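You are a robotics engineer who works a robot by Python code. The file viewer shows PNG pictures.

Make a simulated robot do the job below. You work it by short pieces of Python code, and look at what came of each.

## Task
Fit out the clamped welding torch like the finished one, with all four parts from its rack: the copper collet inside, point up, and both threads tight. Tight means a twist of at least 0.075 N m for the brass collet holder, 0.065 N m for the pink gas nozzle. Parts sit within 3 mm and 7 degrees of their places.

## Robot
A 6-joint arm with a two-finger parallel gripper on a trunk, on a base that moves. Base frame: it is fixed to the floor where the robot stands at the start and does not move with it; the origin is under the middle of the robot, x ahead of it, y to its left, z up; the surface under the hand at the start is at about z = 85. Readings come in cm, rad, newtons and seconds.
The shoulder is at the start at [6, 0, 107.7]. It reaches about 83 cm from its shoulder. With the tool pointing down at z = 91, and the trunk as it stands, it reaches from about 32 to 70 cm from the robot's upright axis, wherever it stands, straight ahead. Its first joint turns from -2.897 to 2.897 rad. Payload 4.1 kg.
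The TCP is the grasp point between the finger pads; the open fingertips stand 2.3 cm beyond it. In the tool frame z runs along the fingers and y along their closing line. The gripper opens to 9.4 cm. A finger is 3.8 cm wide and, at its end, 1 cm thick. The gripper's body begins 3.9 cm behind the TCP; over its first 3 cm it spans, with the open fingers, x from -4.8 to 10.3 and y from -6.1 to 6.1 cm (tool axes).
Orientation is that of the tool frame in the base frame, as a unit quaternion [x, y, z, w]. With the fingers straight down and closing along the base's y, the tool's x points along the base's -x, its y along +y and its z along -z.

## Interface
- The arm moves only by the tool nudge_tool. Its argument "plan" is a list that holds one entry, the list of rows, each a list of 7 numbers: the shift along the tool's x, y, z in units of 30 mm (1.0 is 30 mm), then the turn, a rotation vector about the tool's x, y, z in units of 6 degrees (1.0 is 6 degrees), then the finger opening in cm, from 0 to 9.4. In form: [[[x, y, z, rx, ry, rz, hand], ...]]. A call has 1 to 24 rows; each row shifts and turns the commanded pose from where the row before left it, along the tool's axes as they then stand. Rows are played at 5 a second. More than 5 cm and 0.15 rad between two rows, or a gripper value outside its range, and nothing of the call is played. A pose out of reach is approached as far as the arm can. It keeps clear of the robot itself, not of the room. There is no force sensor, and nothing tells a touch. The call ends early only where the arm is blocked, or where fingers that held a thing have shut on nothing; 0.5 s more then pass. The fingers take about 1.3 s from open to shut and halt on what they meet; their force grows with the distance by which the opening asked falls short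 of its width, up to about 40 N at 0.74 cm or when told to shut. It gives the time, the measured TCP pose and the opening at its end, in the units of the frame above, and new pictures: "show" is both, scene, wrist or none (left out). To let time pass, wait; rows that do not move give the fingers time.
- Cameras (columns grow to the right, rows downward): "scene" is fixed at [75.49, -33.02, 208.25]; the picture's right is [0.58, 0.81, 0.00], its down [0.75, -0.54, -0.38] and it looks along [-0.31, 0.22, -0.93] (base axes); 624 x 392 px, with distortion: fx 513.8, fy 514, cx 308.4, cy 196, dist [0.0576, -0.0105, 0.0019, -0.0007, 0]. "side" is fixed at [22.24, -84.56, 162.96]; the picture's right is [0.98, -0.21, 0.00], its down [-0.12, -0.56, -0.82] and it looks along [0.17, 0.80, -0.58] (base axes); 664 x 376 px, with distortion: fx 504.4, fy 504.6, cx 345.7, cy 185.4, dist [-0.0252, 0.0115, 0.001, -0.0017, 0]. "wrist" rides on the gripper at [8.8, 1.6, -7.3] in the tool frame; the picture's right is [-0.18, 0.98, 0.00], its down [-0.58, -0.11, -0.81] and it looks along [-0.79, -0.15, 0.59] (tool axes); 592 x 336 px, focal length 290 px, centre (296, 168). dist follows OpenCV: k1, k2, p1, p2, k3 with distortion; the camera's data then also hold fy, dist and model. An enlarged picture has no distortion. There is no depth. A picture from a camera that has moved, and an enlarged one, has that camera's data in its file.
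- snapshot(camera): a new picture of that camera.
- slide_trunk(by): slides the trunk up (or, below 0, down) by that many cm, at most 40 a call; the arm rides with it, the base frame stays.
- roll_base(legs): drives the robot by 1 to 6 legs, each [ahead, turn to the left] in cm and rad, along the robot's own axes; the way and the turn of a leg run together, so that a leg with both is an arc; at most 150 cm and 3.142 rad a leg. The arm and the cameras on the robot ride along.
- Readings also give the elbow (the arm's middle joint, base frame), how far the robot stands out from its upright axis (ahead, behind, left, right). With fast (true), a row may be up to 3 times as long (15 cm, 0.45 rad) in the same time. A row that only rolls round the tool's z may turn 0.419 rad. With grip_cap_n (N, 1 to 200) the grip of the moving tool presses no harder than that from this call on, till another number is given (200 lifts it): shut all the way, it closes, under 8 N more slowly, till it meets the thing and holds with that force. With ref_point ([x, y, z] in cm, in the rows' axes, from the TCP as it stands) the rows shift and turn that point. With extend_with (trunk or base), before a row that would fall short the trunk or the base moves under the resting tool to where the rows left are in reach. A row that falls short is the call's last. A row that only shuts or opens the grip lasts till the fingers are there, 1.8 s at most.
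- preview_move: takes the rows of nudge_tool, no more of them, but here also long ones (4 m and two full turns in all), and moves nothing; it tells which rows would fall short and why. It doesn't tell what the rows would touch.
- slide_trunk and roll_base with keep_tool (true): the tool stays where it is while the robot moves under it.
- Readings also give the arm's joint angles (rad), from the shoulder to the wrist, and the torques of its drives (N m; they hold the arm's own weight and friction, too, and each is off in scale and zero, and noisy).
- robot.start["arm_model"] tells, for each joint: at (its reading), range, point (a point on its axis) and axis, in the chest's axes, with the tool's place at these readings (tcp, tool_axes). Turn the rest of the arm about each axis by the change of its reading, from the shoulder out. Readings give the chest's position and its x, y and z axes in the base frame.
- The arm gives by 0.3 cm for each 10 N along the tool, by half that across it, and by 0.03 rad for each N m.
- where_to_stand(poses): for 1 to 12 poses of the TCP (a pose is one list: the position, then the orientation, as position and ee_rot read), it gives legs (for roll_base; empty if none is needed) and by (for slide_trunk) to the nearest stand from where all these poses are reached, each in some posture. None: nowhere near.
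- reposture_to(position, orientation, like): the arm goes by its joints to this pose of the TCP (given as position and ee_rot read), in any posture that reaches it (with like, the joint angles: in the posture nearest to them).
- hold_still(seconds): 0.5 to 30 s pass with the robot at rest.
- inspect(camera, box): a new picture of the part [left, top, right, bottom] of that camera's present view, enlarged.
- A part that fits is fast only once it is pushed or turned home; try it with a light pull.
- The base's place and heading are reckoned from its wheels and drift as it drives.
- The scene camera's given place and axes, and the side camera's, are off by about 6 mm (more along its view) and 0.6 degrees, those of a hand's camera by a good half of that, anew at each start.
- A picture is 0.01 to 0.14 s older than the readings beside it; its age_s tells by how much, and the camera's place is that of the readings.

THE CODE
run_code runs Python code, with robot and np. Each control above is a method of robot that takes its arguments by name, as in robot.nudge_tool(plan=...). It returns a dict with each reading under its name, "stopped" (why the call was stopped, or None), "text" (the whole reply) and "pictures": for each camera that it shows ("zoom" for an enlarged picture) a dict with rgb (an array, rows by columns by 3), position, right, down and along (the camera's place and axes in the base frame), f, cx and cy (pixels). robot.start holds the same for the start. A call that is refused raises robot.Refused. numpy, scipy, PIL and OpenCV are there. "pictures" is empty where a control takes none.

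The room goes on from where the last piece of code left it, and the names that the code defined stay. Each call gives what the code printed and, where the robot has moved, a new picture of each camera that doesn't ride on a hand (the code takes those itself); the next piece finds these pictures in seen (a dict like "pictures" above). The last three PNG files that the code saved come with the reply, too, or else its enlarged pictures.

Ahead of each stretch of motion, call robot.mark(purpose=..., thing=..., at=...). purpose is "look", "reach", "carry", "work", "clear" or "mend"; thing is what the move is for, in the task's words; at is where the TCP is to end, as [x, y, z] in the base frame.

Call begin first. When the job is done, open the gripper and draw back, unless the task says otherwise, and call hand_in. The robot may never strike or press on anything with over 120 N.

Request:
begin()

```text
The code runs in /workdir/runs/start0.
t: 0.0
position: [29.2, -29.02, 120.67]
ee_rot: [0.001, 1.0, 0.0, 0.0]
width: 9.39
joint angles: [0.897, -0.01, 0.0, 1.7, 0.0, 1.452, -0.897]
joint torques: [-0.31, -9.23, -0.17, -6.05, -0.05, 0.14, -0.05]
elbow: [7.97, -2.42, 138.94]
trunk travel left (down, up): [-50.7, 8.3]
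robot x, y, heading: [-0.18, 0.35, -0.002]
stands out: [34.4, 25.5, 28.2, 35.2]
chest position: [0.01, -0.05, 107.63]
chest axes: [[1.0, 0.0, 0.0], [0.0, 1.0, 0.0], [0.0, 0.0, 1.0]]
at 0 s; pictures: scene, side
```

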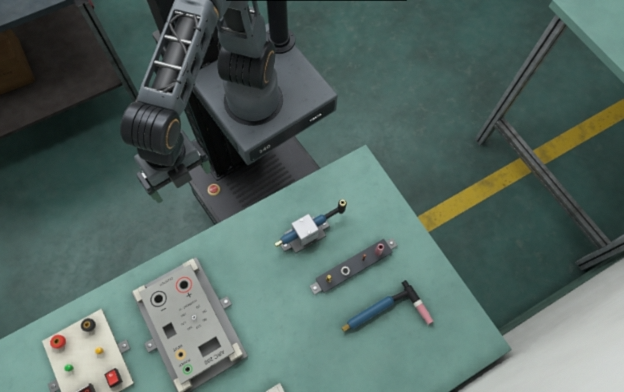

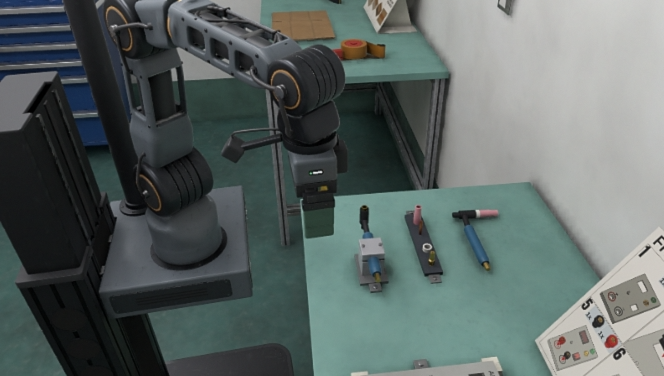

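```python
import json
print({k:v for k,v in robot.start.items() if k not in('pictures',)})
from PIL import Image
def save(p,name):
    Image.fromarray(p['rgb']).save(name)
r=robot.inspect(camera='scene',box=[265,185,445,345]); save(r['pictures']['zoom'],'a.png'); print(r['text'])
r=robot.inspect(camera='side',box=[345,190,510,300]); save(r['pictures']['zoom'],'b.png')
print({k:v for k,v in r['pictures']['zoom'].items() if k!='rgb'}, r['pictures']['zoom']['rgb'].shape)
```

```text
{'stopped': None, 'text': 't: 0.0\nposition: [29.2, -29.02, 120.67]\nee_rot: [0.001, 1.0, 0.0, 0.0]\nwidth: 9.39\njoint angles: [0.897, -0.01, 0.0, 1.7, 0.0, 1.452, -0.897]\njoint torques: [-0.31, -9.23, -0.17, -6.05, -0.05, 0.14, -0.05]\nelbow: [7.97, -2.42, 138.94]\ntrunk travel left (down, up): [-50.7, 8.3]\nrobot x, y, heading: [-0.18, 0.35, -0.002]\nstands out: [34.4, 25.5, 28.2, 35.2]\nchest position: [0.01, -0.05, 107.63]\nchest axes: [[1.0, 0.0, 0.0], [0.0, 1.0, 0.0], [0.0, 0.0, 1.0]]', 't': 0.0, 'position': [29.2, -29.02, 120.67], 'ee_rot': [0.001, 1.0, 0.0, 0.0], 'width': 9.39, 'joint angles': [0.897, -0.01, 0.0, 1.7, 0.0, 1.452, -0.897], 'joint torques': [-0.31, -9.23, -0.17, -6.05, -0.05, 0.14, -0.05], 'elbow': [7.97, -2.42, 138.94], 'trunk travel left (down, up)': [-50.7, 8.3], 'robot x, y, heading': [-0.18, 0.35, -0.002], 'stands out': [34.4, 25.5, 28.2, 35.2], 'chest position': [0.01, -0.05, 107.63], 'chest axes': [[1.0, 0.0, 0.0], [0.0, 1.0, 0.0], [0.0, 0.0, 1.0]], 'arm_model': {'at': [0.89692, -0.0096, 0.0, 1.70013, 0.00017, 1.45142, -0.8964], 'range': [[-2.86234, 2.86234], [-1.46608, 2.05949], [0.0, 0.0], [0.03491, 2.56563], [-2.86234, 2.86234], [-2.00713, 2.00713], [-3.00197, 3.00197]], 'point': [[6.0, 0.0, -16.08], [6.0, 0.0, 0.01], [5.95, 0.07, 9.37], [8.08, -2.6, 31.26], [15.02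, -11.3, 33.57], [29.21, -29.07, 30.84], [29.21, -29.07, 23.84]], 'axis': [[0.0, 0.0, -1.0], [0.7814, 0.624, 0.0], [0.0, 0.0, 0.0], [0.7814, 0.624, 0.0], [0.6195, -0.7759, -0.1193], [0.7814, 0.624, 0.0001], [-0.0001, 0.0003, -1.0]], 'slides': [False, False, False, False, False, False, False], 'tcp': [29.21, -29.06, 13.14], 'tool_axes': [[-1.0, 0.0005, 0.0001], [0.0005, 1.0, 0.0003], [-0.0001, 0.0003, -1.0]]}}
2.44 times; it has an f, cx and cy of its own
{'position': array([ 22.24, -84.56, 162.96]), 'right': array([ 0.9785, -0.2062,  0.    ]), 'down': array([-0.119 , -0.5647, -0.8166]), 'along': array([ 0.1684,  0.7991, -0.5772]), 'f': 1719.9, 'cx': 51.5, 'cy': -15.6, 'age_s': 0.118} (377, 664, 3)
at 0 s; pictures: a.png, b.png
```

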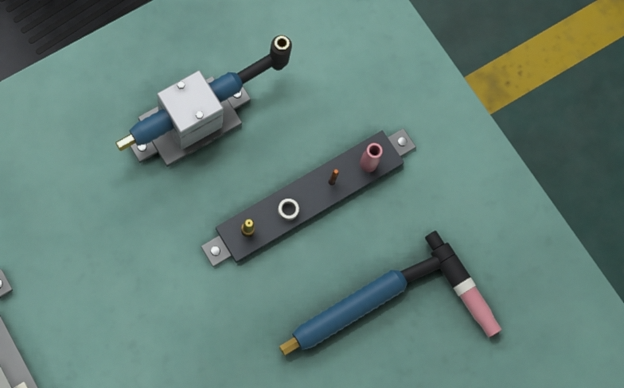

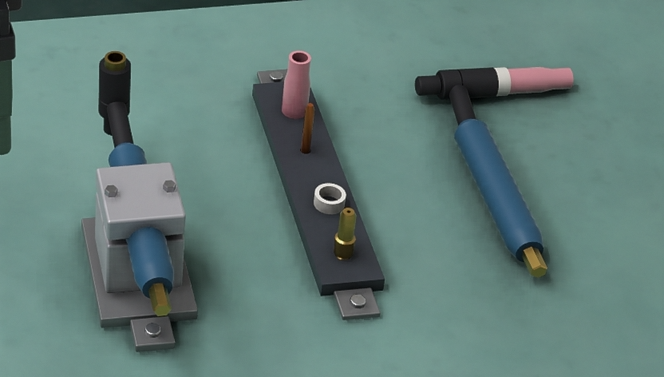

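```python
Z={}
def zoom(cam,box,name):
    r=robot.inspect(camera=cam,box=box); p=r['pictures']['zoom']; Z[name]=p; print(name,r['text'],p['rgb'].shape,p['f'],p['cx'],p['cy']); return p
def big(p,name,s=2):
    im=Image.fromarray(p['rgb']); im=im.resize((im.width*s,im.height*s),Image.LANCZOS); im.save(name)
big(zoom('side',[370,198,480,260],'s1'),'a.png')
big(zoom('side',[375,228,485,290],'s2'),'b.png')
big(zoom('side',[310,195,420,257],'s3'),'c.png')
```

```text
s1 6.01 times; it has an f, cx and cy of its own (377, 664, 3) 3031.6 -146.1 -74.3
s2 6.01 times; it has an f, cx and cy of its own (377, 664, 3) 3029.3 -176.2 -254.5
s3 6.03 times; it has an f, cx and cy of its own (377, 664, 3) 3040.8 215.1 -56.6
at 0 s; pictures: a.png, b.png, c.png
```

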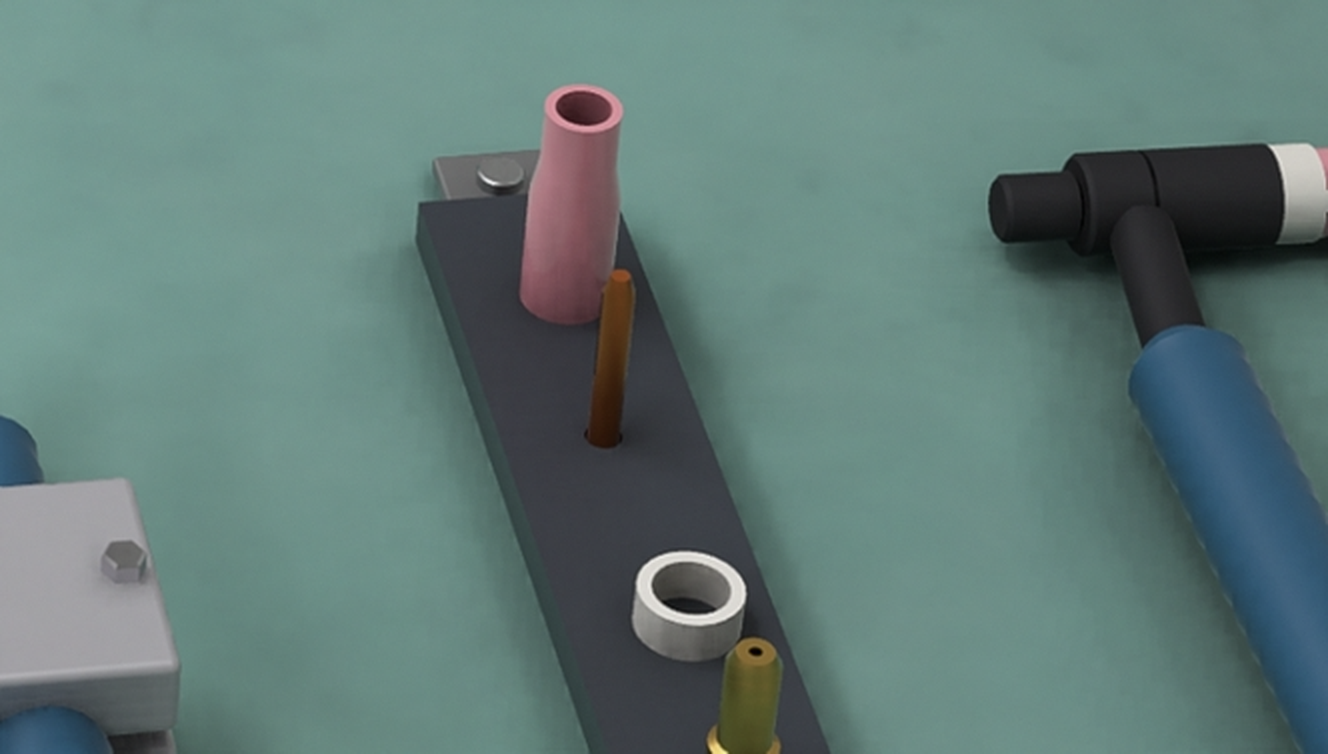

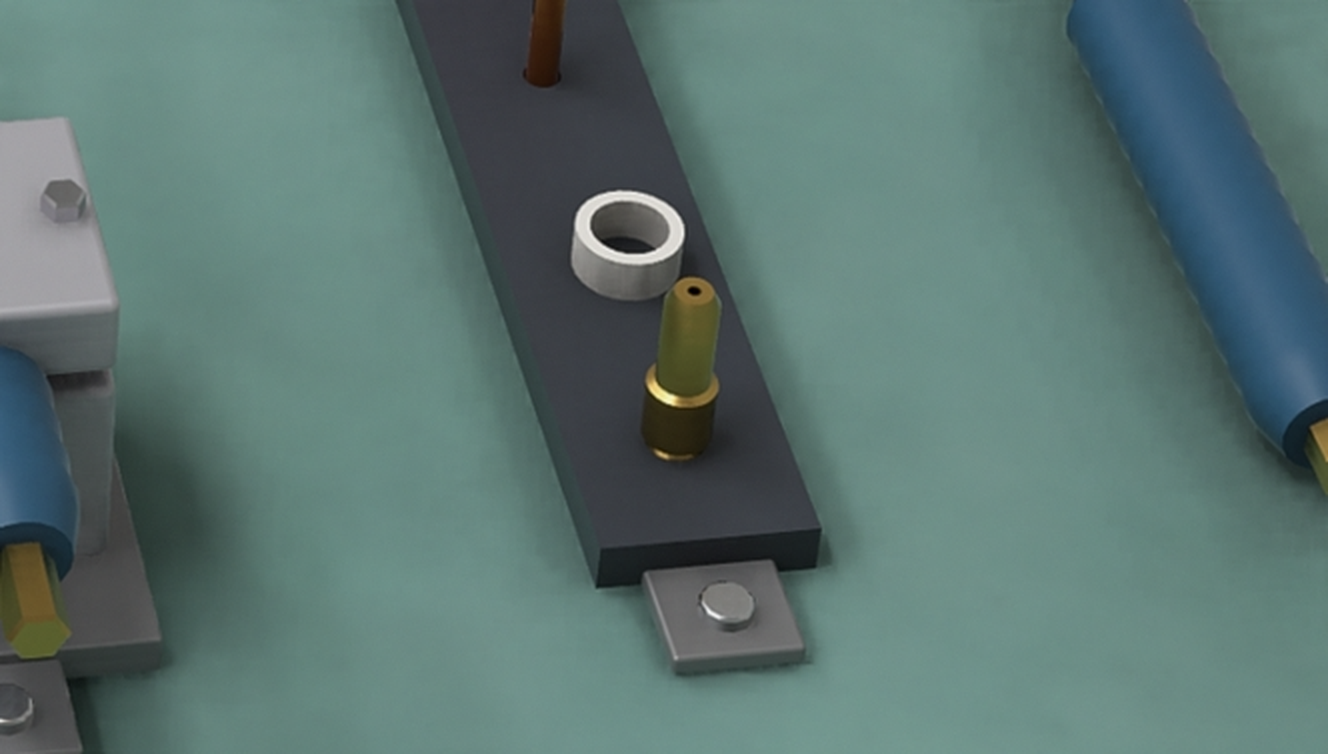

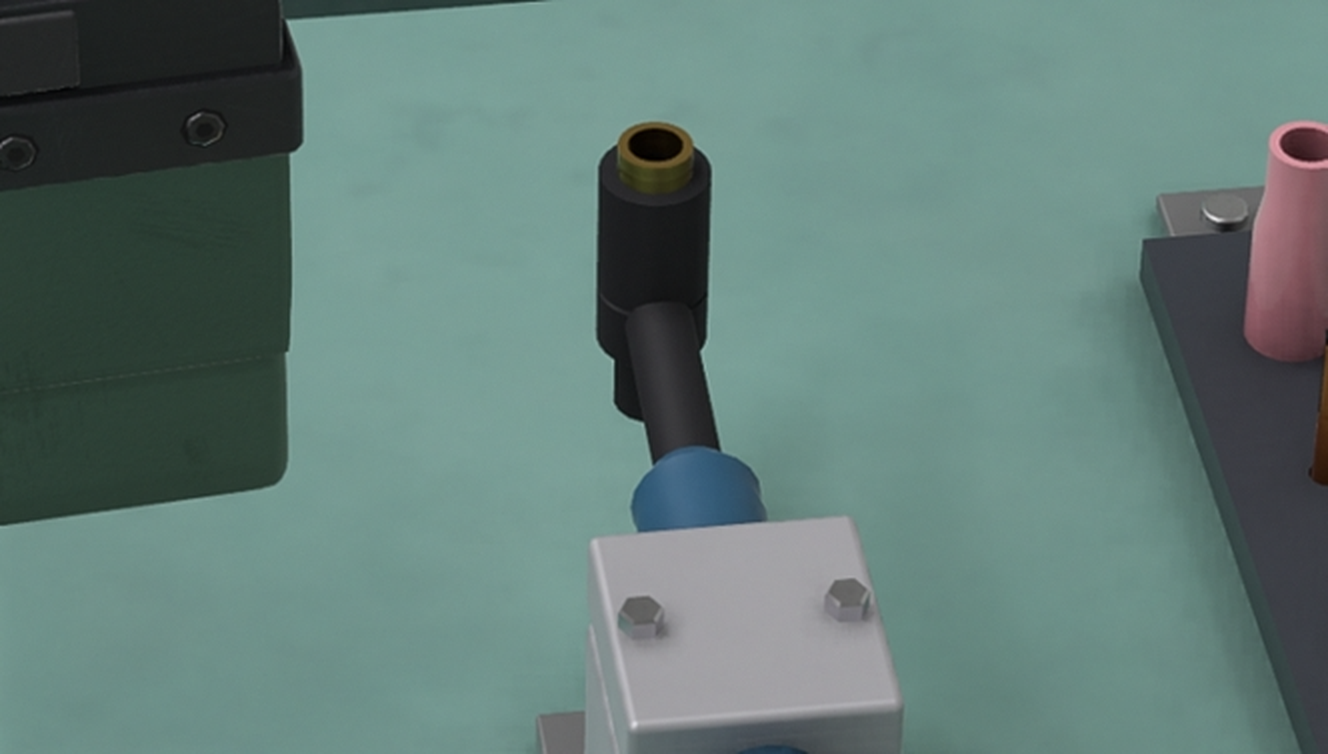

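```python
big(zoom('scene',[300,232,404,297],'c1'),'a.png')
big(zoom('scene',[272,192,376,257],'c2'),'b.png')
big(zoom('side',[420,195,530,257],'s4'),'c.png')
```

```text
c1 6.00 times; it has an f, cx and cy of its own (388, 624, 3) 3083.4 50.8 -215.3
c2 5.99 times; it has an f, cx and cy of its own (388, 624, 3) 3075.7 218.4 23.8
s4 5.99 times; it has an f, cx and cy of its own (377, 664, 3) 3022.3 -446.1 -55.6
at 0 s; pictures: a.png, b.png, c.png
```

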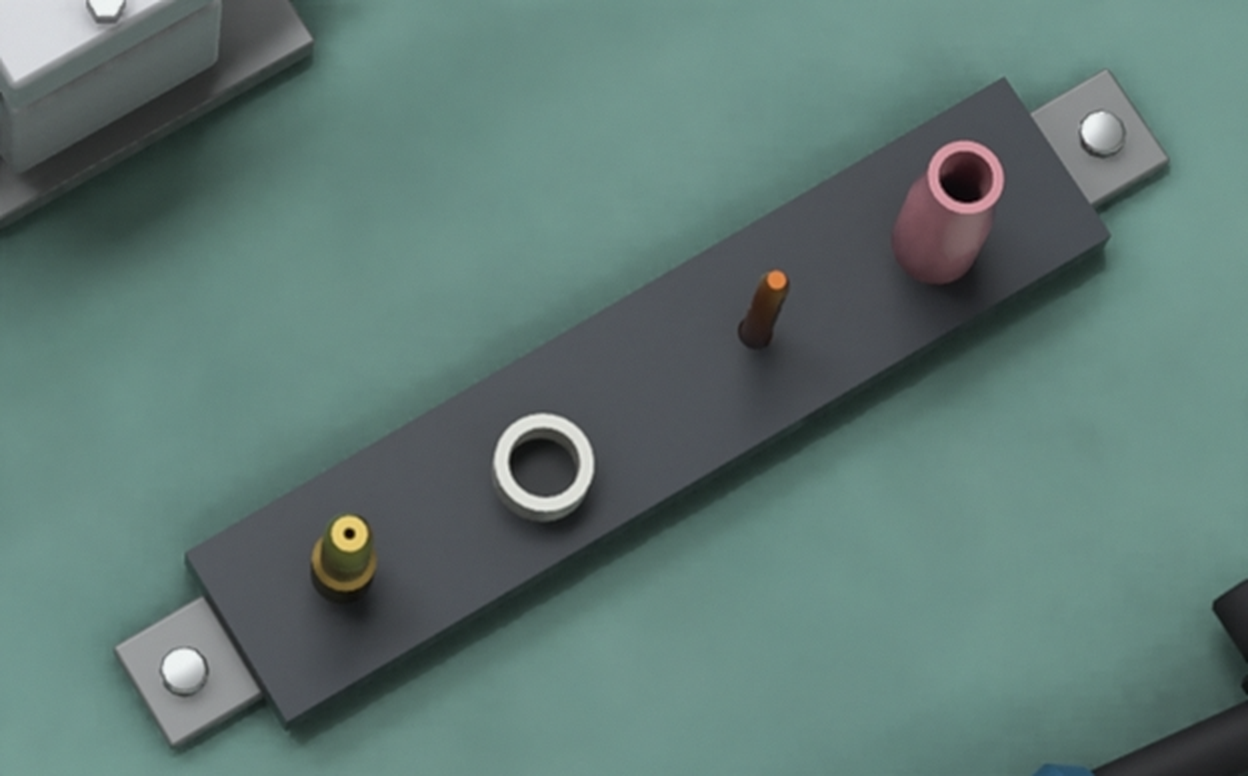

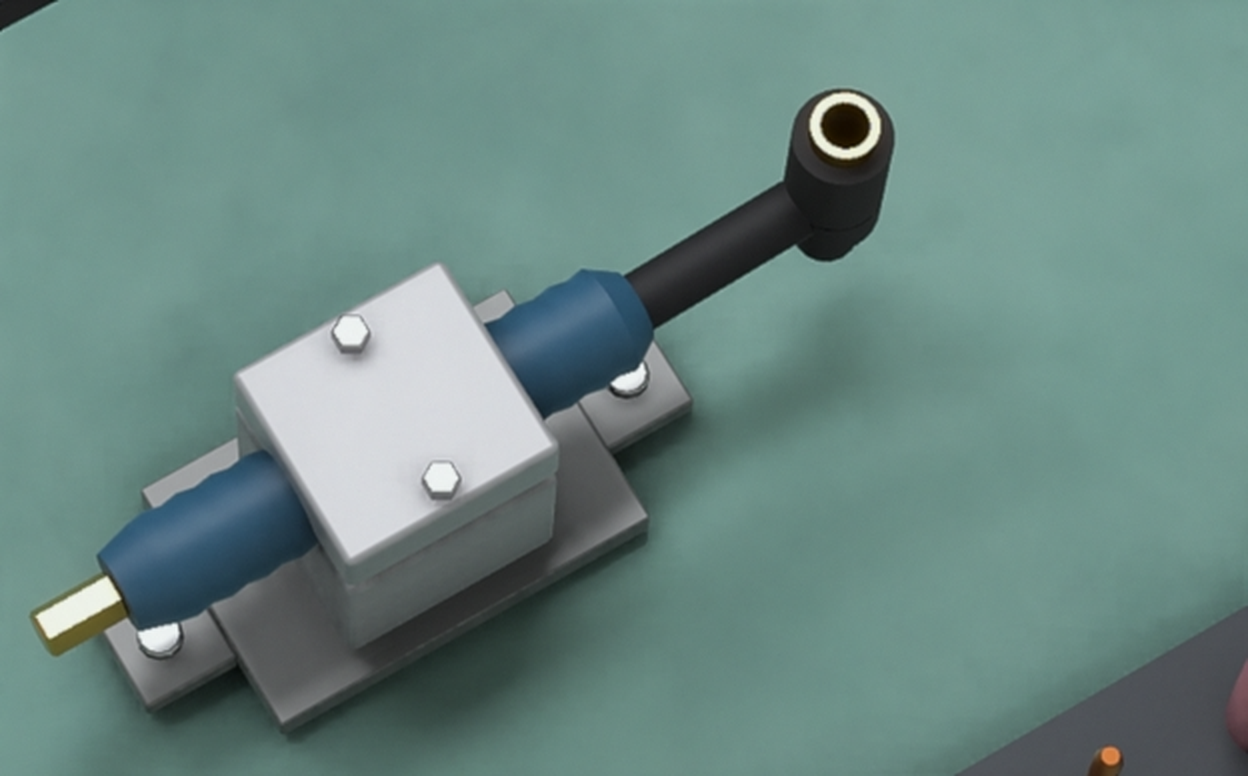

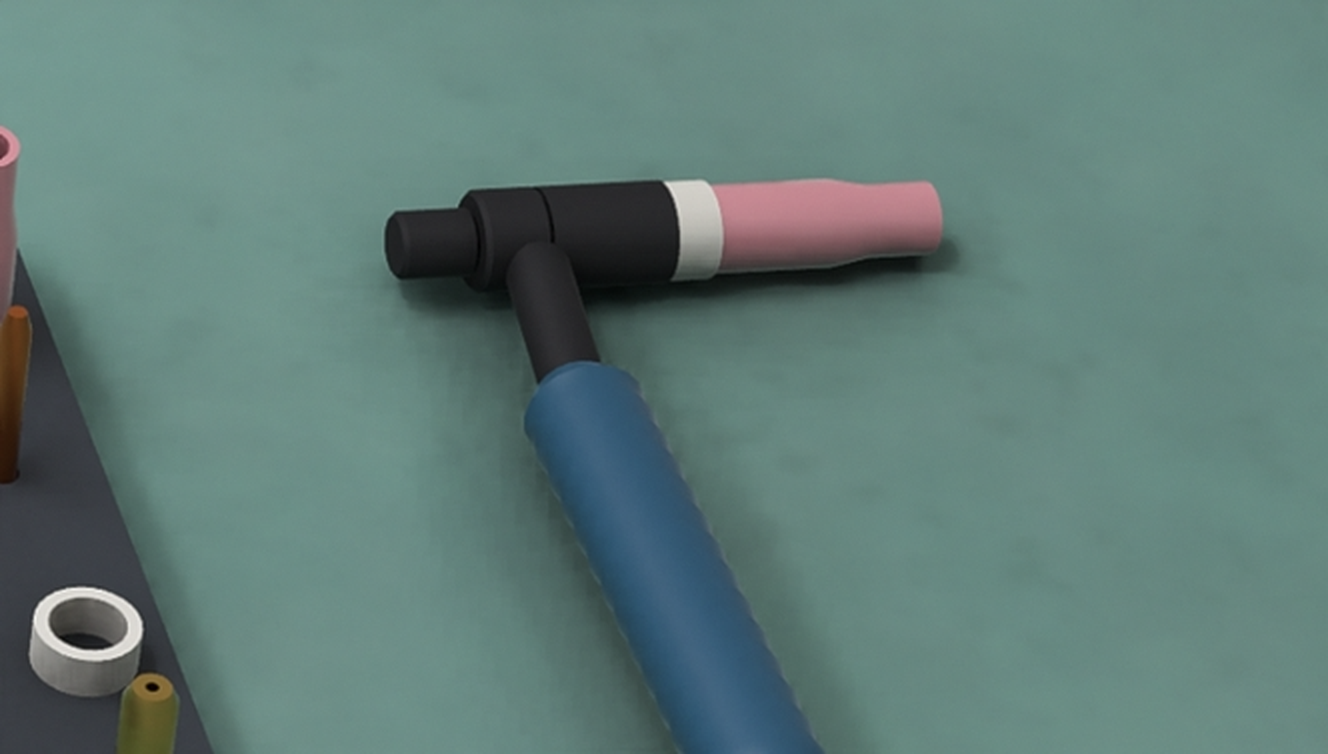

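```python
np.set_printoptions(precision=3,suppress=True,linewidth=150)
def ray(p,u,v,s=1):
    u=u/s; v=v/s
    d=np.array(p['along'])+np.array(p['right'])*(u-p['cx'])/p['f']+np.array(p['down'])*(v-p['cy'])/p['f']
    return np.array(p['position'],float), d/np.linalg.norm(d)
def tri(rays):
    A=np.zeros((3,3));b=np.zeros(3)
    for o,d in rays:
        M=np.eye(3)-np.outer(d,d);A+=M;b+=M@o
    x=np.linalg.solve(A,b)
    return x,[float(np.linalg.norm(np.cross(x-o,d))) for o,d in rays]
def proj(p,X,s=1):
    d=np.array(X,float)-p['position']
    z=d@np.array(p['along'])
    return np.stack([p['cx']+p['f']*(d@np.array(p['right']))/z,p['cy']+p['f']*(d@np.array(p['down']))/z],-1)*s
def atz(p,u,v,z,s=1):
    o,d=ray(p,u,v,s); return o+d*(z-o[2])/d[2]
F={'noz_top':(('s1',584,108),('c1',966,177)),
'col_top':(('s1',621,276),('c1',777,280)),
'col_base':(('s1',603,437),('c1',756,332)),
'ring_top':(('s2',630,228),('c1',544,462)),
'hold_top':(('s2',694,291),('c1',349,533)),
'head_top':(('s3',656,146),('c2',845,125)),
'bolt1':(('s2',728,602),('c1',184,669)),
'bolt2':(('s1',500,172),('c1',1102,132)),
'rackA':(('s2',599,548),('c1',186,555)),
'rackB':(('s2',821,527),('c1',287,722)),
'rackC':(('s1',419,203),('c1',1004,77)),
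'clampb1':(('s3',641,610),('c2',350,332)),
'clampb2':(('s3',848,592),('c2',441,478)),
}
P={}
for k,v in F.items():
    x,e=tri([ray(Z[n],u,w,2) for n,u,w in v]);P[k]=x;print(k,x,np.round(e,3))
r=robot.snapshot(camera='wrist');p=r['pictures']['wrist'];big(p,'a.png');print({k:v for k,v in p.items() if k!='rgb'})
```

```text
noz_top [57.299  0.646 92.869] [0.219 0.219]
col_top [56.687 -3.436 92.159] [0.207 0.207]
col_base [56.673 -3.459 88.293] [0.202 0.202]
ring_top [56.467 -8.689 89.159] [0.192 0.192]
hold_top [ 55.809 -13.095  91.744] [0.19 0.19]
head_top [44.209 -0.81  96.021] [0.194 0.194]
bolt1 [ 55.487 -16.708  87.941] [0.167 0.167]
bolt2 [57.405  4.891 88.034] [0.224 0.224]
rackA [ 53.676 -15.355  88.233] [0.222 0.222]
rackB [ 57.533 -15.709  88.301] [0.201 0.201]
rackC [55.39   3.905 88.347] [0.221 0.221]
clampb1 [ 41.549 -10.84   94.226] [0.185 0.185]
clampb2 [ 45.049 -11.143  94.25 ] [0.182 0.182]
{'position': array([ 20.43, -27.51, 128.07]), 'right': array([ 0.184,  0.983, -0.   ]), 'down': array([ 0.58 , -0.108,  0.807]), 'along': array([ 0.794, -0.149, -0.59 ]), 'f': 289.5, 'cx': 296.0, 'cy': 168.0, 'age_s': 0.097}
at 0 s; pictures: a.png
```

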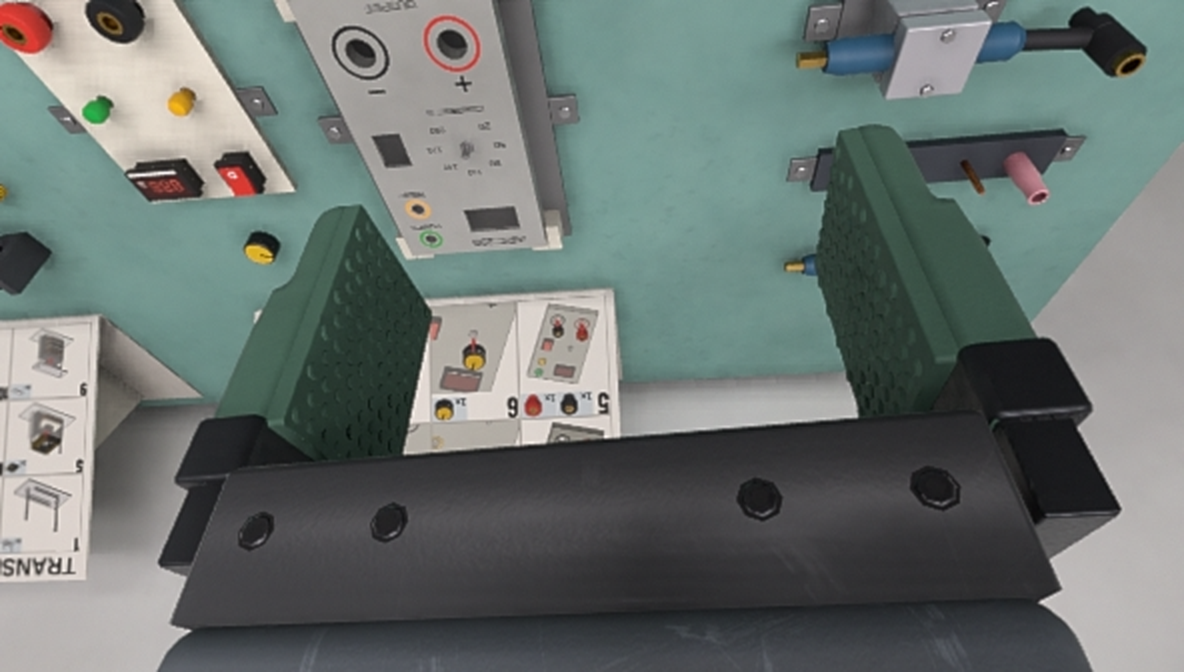

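```python
big(zoom('wrist',[90,90,250,240],'w0L'),'a.png')
big(zoom('wrist',[380,55,560,215],'w0R'),'b.png')
big(zoom('side',[265,180,375,242],'s0g'),'c.png')
for k in ['w0L','w0R']: print({a:b for a,b in Z[k].items() if a!='rgb'})
r=robot.snapshot(camera='wrist');print(r.keys(), r['text'])
```

```text
w0L 2.24 times; it has an f, cx and cy of its own (336, 592, 3) 648.4 578.2 174.7
w0R 2.10 times; it has an f, cx and cy of its own (336, 592, 3) 607.9 -29.6 237.3
s0g 6.04 times; it has an f, cx and cy of its own (377, 664, 3) 3045.5 486.9 33.5
{'position': array([ 20.43, -27.51, 128.07]), 'right': array([ 0.184,  0.983, -0.   ]), 'down': array([ 0.58 , -0.108,  0.807]), 'along': array([ 0.794, -0.149, -0.59 ]), 'f': 648.4, 'cx': 578.2, 'cy': 174.7, 'age_s': 0.097}
{'position': array([ 20.43, -27.51, 128.07]), 'right': array([ 0.184,  0.983, -0.   ]), 'down': array([ 0.58 , -0.108,  0.807]), 'along': array([ 0.794, -0.149, -0.59 ]), 'f': 607.9, 'cx': -29.6, 'cy': 237.3, 'age_s': 0.097}
dict_keys(['stopped', 'text', 'taken', 'pictures']) taken
at 0 s; pictures: a.png, b.png, c.png
```

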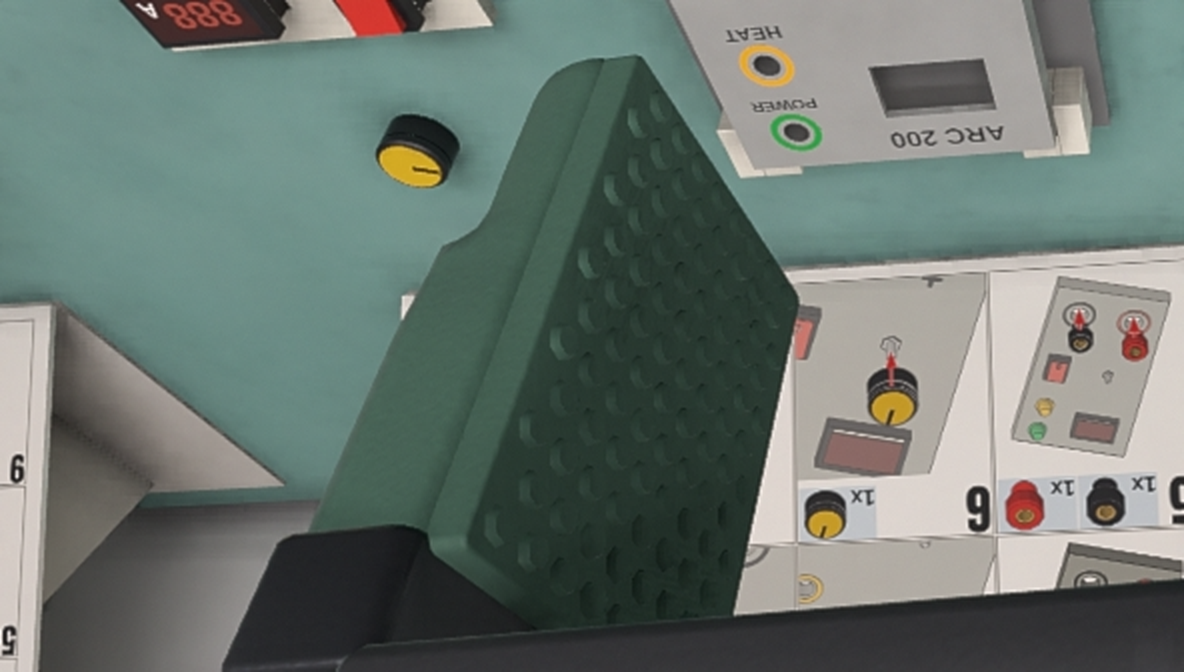

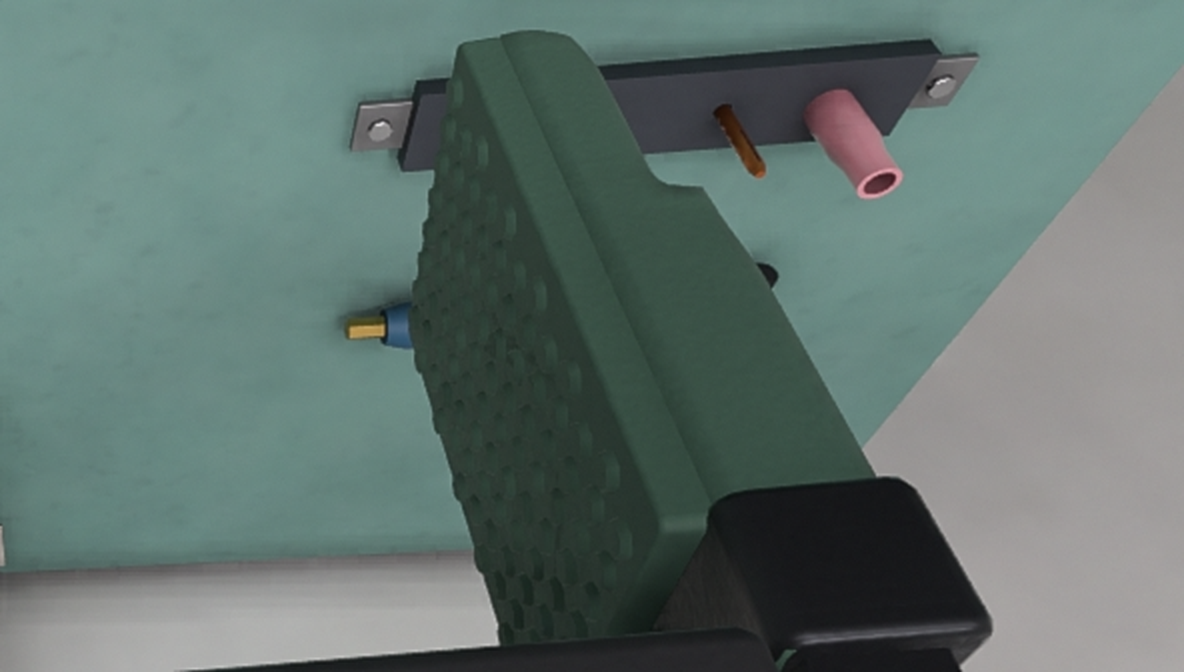

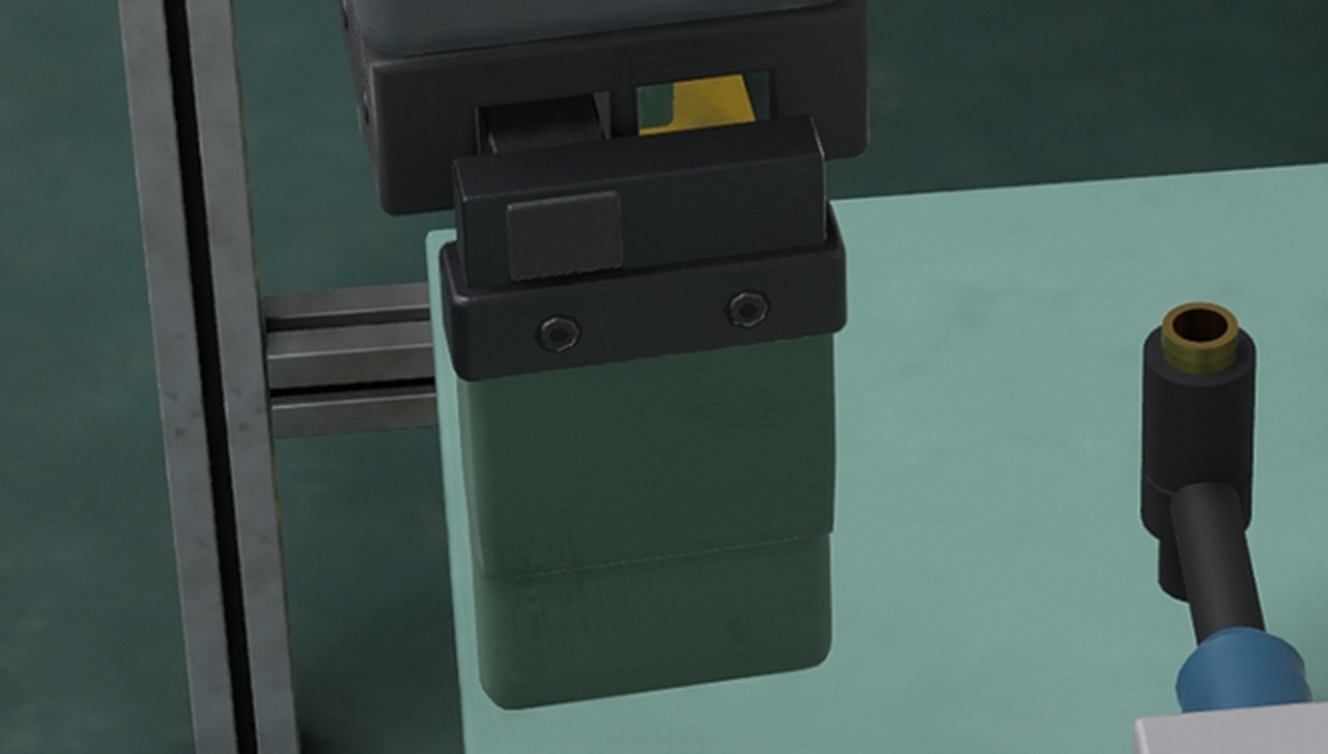

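```python
import time, cv2
from scipy.spatial.transform import Rotation as Rot
ST={'last':robot.start}
def pose():
    r=ST['last'];return np.array(r['position'],float),Rot.from_quat(r['ee_rot'])
SZ={'wrist':(592,336,289.5,296,168),'side':(664,376,504.4,345.7,185.4),'scene':(624,392,513.8,308.4,196)}
M={}
def mosaic(cam,box,name,k=6):
    W,H,f0,cx0,cy0=SZ[cam]
    tw,th=W/k,H/k
    l,t,r_,b=box
    nx=max(1,int(np.ceil((r_-l-4)/(tw-4))));ny=max(1,int(np.ceil((b-t-4)/(th-4))))
    f=f0*k;cx=(cx0-l)*k;cy=(cy0-t)*k
    w,h=int((r_-l)*k),int((b-t)*k)
    acc=np.zeros((h,w,3));wt=np.zeros((h,w))
    for x in np.linspace(l,max(l,r_-tw),nx):
        for y in np.linspace(t,max(t,b-th),ny):
            x0=int(round(min(x,W-np.ceil(tw))));y0=int(round(min(y,H-np.ceil(th))))
            p=robot.inspect(camera=cam,box=[x0,y0,x0+int(np.ceil(tw)),y0+int(np.ceil(th))])['pictures']['zoom']
            s=f/p['f']
            # continuous coords: pixel i spans [i,i+1)
            A=np.array([[s,0,cx-s*p['cx']+0.5*s-0.5],[0,s,cy-s*p['cy']+0.5*s-0.5]])
            m=np.zeros(p['rgb'].shape[:2],np.float32);m[1:-1,1:-1]=1
            m=cv2.warpAffine(m,A,(w,h));
            acc+=cv2.warpAffine(p['rgb'].astype(np.float32),A,(w,h),flags=cv2.INTER_CUBIC,borderMode=cv2.BORDER_REPLICATE)*m[...,None];wt+=m
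    q=dict(p);q['rgb']=np.clip(acc/np.maximum(wt,1e-6)[...,None],0,255).astype(np.uint8);q.update(f=f,cx=cx,cy=cy,cam=cam)
    q['tcp'],q['R']=pose();q['width']=ST['last']['width'];q['joints']=ST['last']['joint angles']
    M[name]=q;return q
t0=time.time()
q=mosaic('wrist',[0,0,592,336],'W0',k=4);print(time.time()-t0,q['rgb'].shape)
Image.fromarray(q['rgb']).resize((1184,672),Image.LANCZOS).save('a.png')
def crop(q,box,name,s=2,pts=None):
    if isinstance(q,str): q=M[q]
    l,t,r,b=[int(v) for v in box]
    im=np.array(Image.fromarray(q['rgb']).crop((l,t,r,b)).resize((int((r-l)*s),int((b-t)*s)),Image.LANCZOS))
    if pts is not None:
        for u,v in pts:
            cv2.circle(im,(int(round(((u-l)*s-0.5)*16)),int(round(((v-t)*s-0.5)*16))),20,(255,0,0),-1,cv2.LINE_AA,4)
    Image.fromarray(im).save(name)
crop(q,[1550,0,2368,460],'b.png',1.5)
```

```text
13.35126543045044 (1344, 2368, 3)
at 0 s; pictures: a.png, b.png
```

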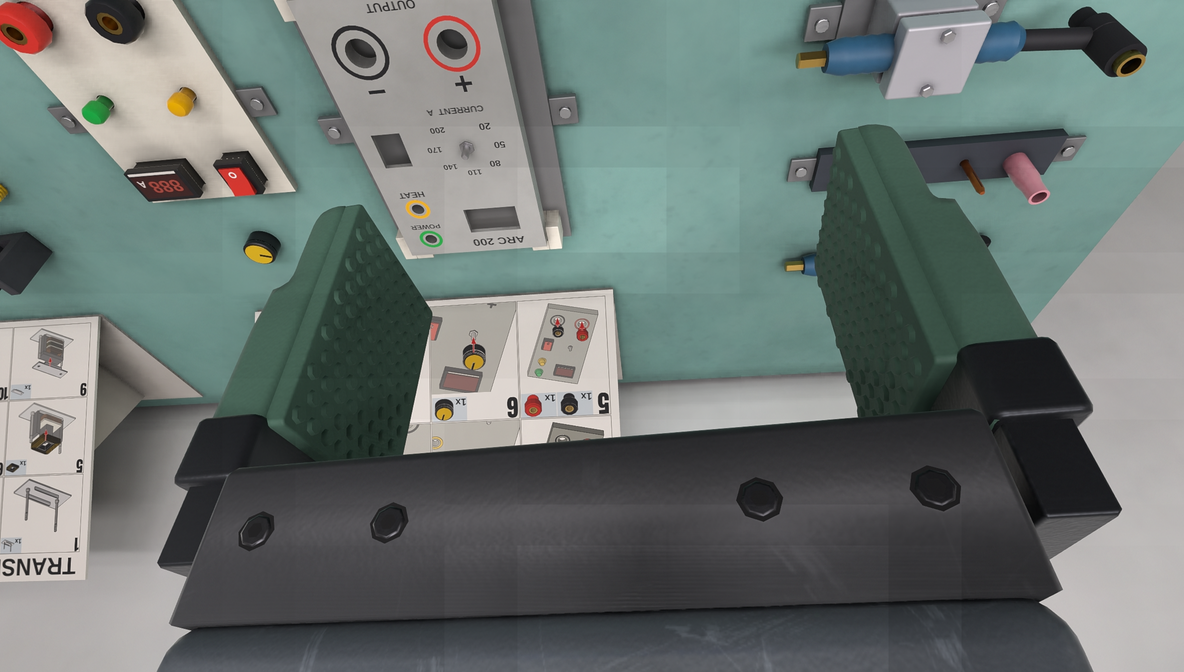

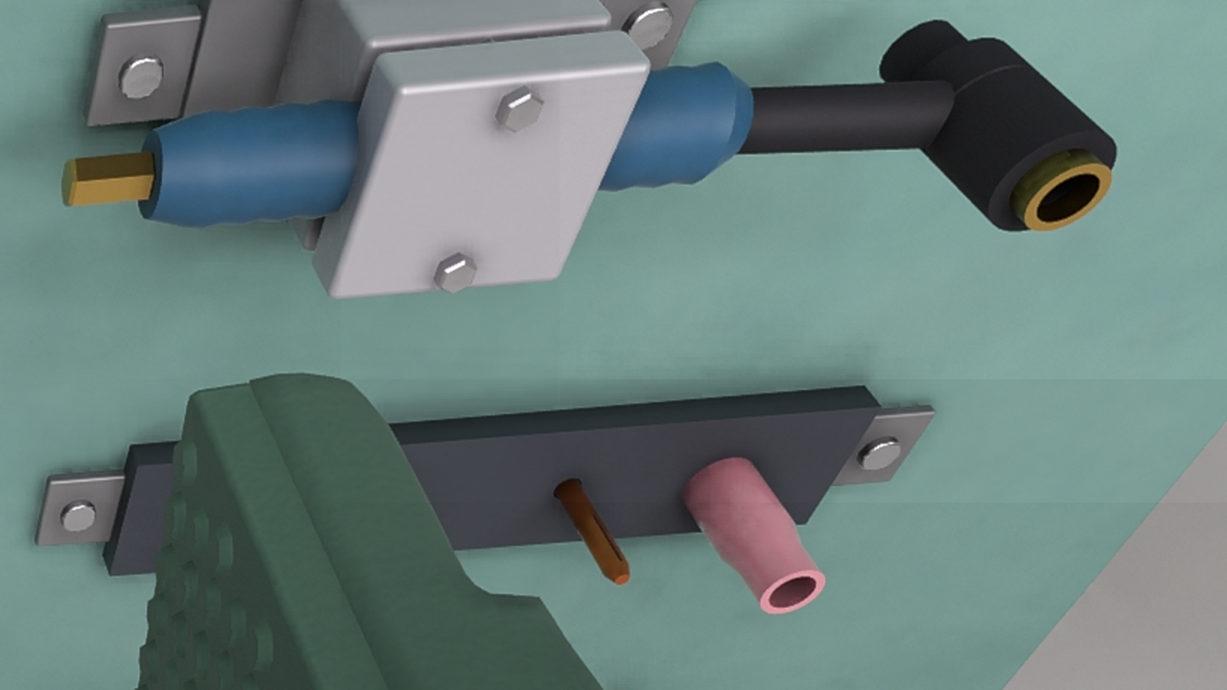

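```python
OBS=[] # (image, feature, u, v) in the image's own pixels
for k,v in F.items():
    for n,u,w in v:
        Z[n]['cam']='side' if n[0]=='s' else 'scene'; M[n]=Z[n]; OBS.append((n,k,u/2,w/2))
def addobs(n,box,s,d):
    for k,(u,v) in d.items(): OBS.append((n,k,box[0]+u/s,box[1]+v/s))
addobs('W0',[1550,0],1.5,{'head_top':(1068,197),'noz_top':(792.5,591.5),'col_top':(621,579),'col_base':(568,489),'bolt1':(78,517),'bolt2':(881,455),'clampb1':(520,113),'clampb2':(457,276),'rackC':(880,405)})
for n,k,u,v in OBS:
    if n=='W0':
        o,d=ray(M[n],u,v);x=P[k];print(k,(o+d*((x-o)@d))-x)
def rows_for(path,p0=None,R0=None):
    # path: list of (pos,Rot,width)
    if p0 is None: p0,R0=pose()
    rows=[]
    for p,R,w in path:
        d=R0.inv().apply(np.array(p)-p0)/3.0
        rv=(R0.inv()*R).as_rotvec()/np.radians(6)
        rows.append([float(a) for a in (*d,*rv,w)]);p0,R0=np.array(p,float),R
    return rows
DOWN=Rot.from_quat([0,1,0,0])
def yawR(deg): return DOWN*Rot.from_rotvec([0,0,np.radians(deg)])  # + = clockwise from above
print(robot.preview_move(plan=[rows_for([([45,-12,110],DOWN,6),([56.5,-3.5,100],DOWN,4),([56.5,-3.5,92],DOWN,3),([44,-1,104],DOWN,3),([44,-1,99],yawR(-150),3)])])['text'])
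```

```text
head_top [-0.695  0.458 -0.112]
noz_top [-0.798  0.65  -0.283]
col_top [-0.76   0.679 -0.281]
col_base [-0.729  0.738 -0.191]
bolt1 [-0.659  0.889 -0.303]
bolt2 [-0.828  0.624 -0.231]
clampb1 [-0.619  0.588 -0.075]
clampb2 [-0.673  0.651 -0.149]
rackC [-0.825  0.593 -0.229]
every row is in reach
at 0 s; pictures: scene, side
```

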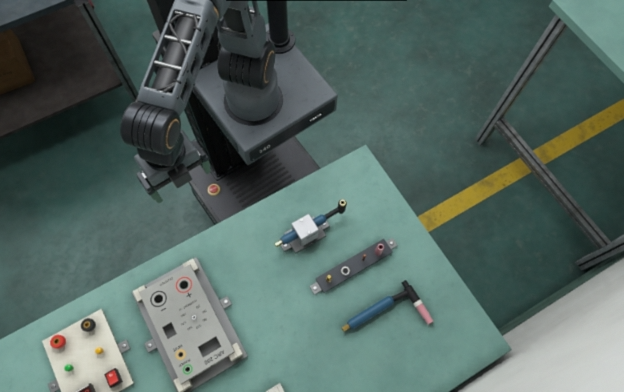

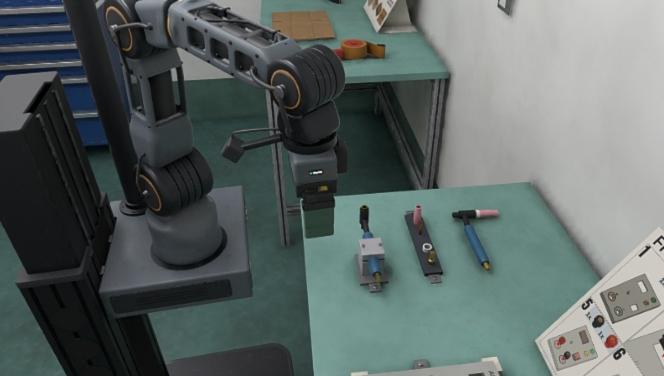

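```python
LOG=[]
def send(rows,**kw):
    r=robot.nudge_tool(plan=[rows],**kw);ST['last']=r;LOG.append({k:v for k,v in r.items() if k!='pictures'})
    print('t',r['t'],'pos',r['position'],'rot',r['ee_rot'],'w',r['width'],'stop',r['stopped']);print('  q',r['joint angles'],'tau',r['joint torques'],'chest',r.get('chest position'))
    return r
def ease(n):
    s=np.arange(1,n+1)/n
    return 0.5*(s*s*(3-2*s))+0.5*s if n>2 else s
def line(p1,R1,w1,n,p0=None,R0=None,w0=None):
    if p0 is None: p0,R0=pose()
    if w0 is None: w0=ST.get('w',9.4)
    rv=(R0.inv()*R1).as_rotvec()
    return [(p0+(np.array(p1)-p0)*s,R0*Rot.from_rotvec(rv*s),w0+(w1-w0)*s) for s in ease(n)]
def go(p1,R1,w1,n,**kw):
    path=line(p1,R1,w1,n);r=send(rows_for(path),**kw);ST['w']=w1;return r
robot.mark(purpose='reach',thing='copper collet',at=[56,-3,92.5])
r=go([43,-12,107],DOWN,6.0,10)
print(r['text'])
q=mosaic('wrist',[0,0,592,250],'W1',k=4)
Image.fromarray(q['rgb']).resize((1184,500),Image.LANCZOS).save('a.png')
```

```text
t 2.9 pos [43.05, -12.02, 107.06] rot [0.002, 1.0, -0.001, -0.001] w 5.92 stop None
  q [0.314, 0.138, 0.0, 1.941, -0.002, 1.065, -0.311] tau [-0.28, -10.62, -0.35, -5.98, -0.06, 0.23, -0.12] chest [0.01, -0.05, 107.63]
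t: 2.9
position: [43.05, -12.02, 107.06]
ee_rot: [0.002, 1.0, -0.001, -0.001]
width: 5.92
joint angles: [0.314, 0.138, 0.0, 1.941, -0.002, 1.065, -0.311]
joint torques: [-0.28, -10.62, -0.35, -5.98, -0.06, 0.23, -0.12]
elbow: [13.5, -2.51, 138.16]
joints allow a turn about the tool's z of: [3.316, -2.618]
trunk travel left (down, up): [-50.7, 8.3]
robot x, y, heading: [-0.18, 0.35, -0.002]
stands out: [48.1, 25.5, 28.2, 26.8]
chest position: [0.01, -0.05, 107.63]
chest axes: [[1.0, 0.0, 0.0], [0.0, 1.0, 0.0], [0.0, 0.0, 1.0]]
at 3 s; pictures: scene, side, a.png
```

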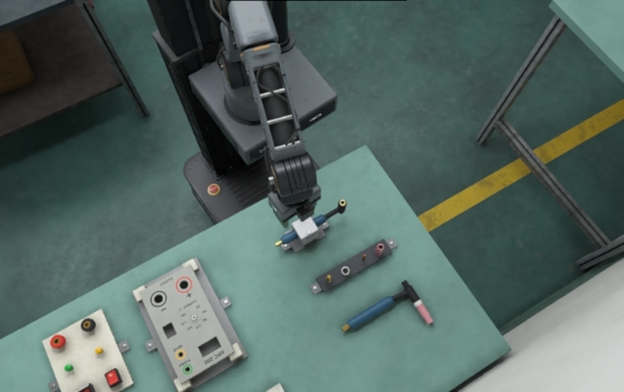

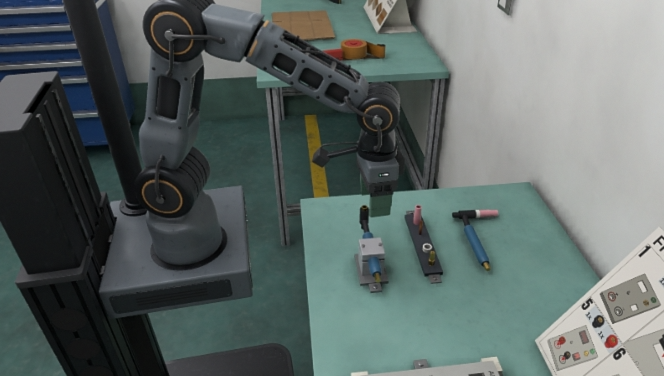

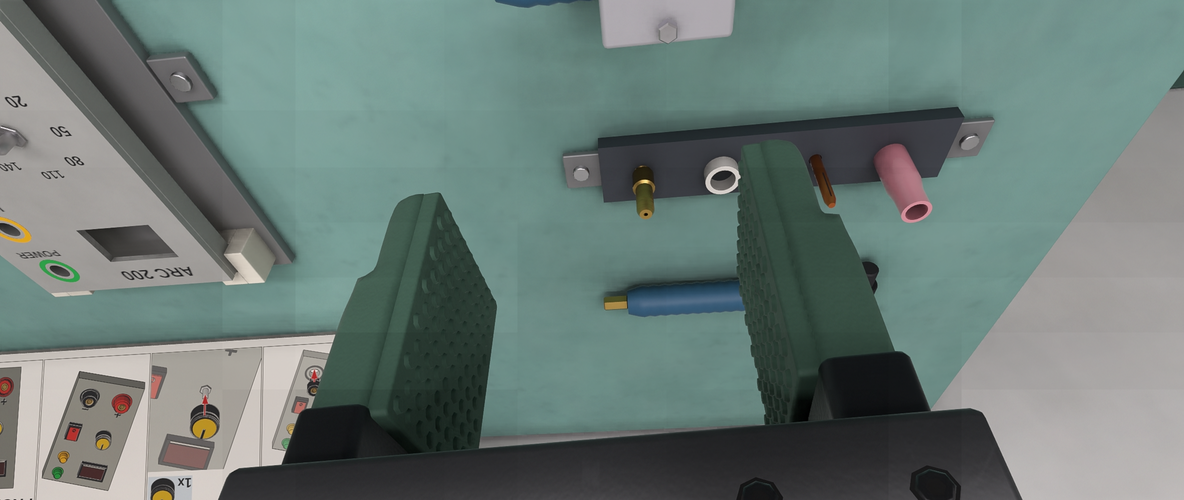

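```python
crop('W1',[1100,20,1560,460],'a.png',2)
crop('W1',[1560,180,2020,460],'b.png',2.5)
q=mosaic('side',[305,135,415,225],'S1');crop(q,[0,0,660,540],'c.png',1.6)
```

```text
at 3 s; pictures: a.png, b.png, c.png
```

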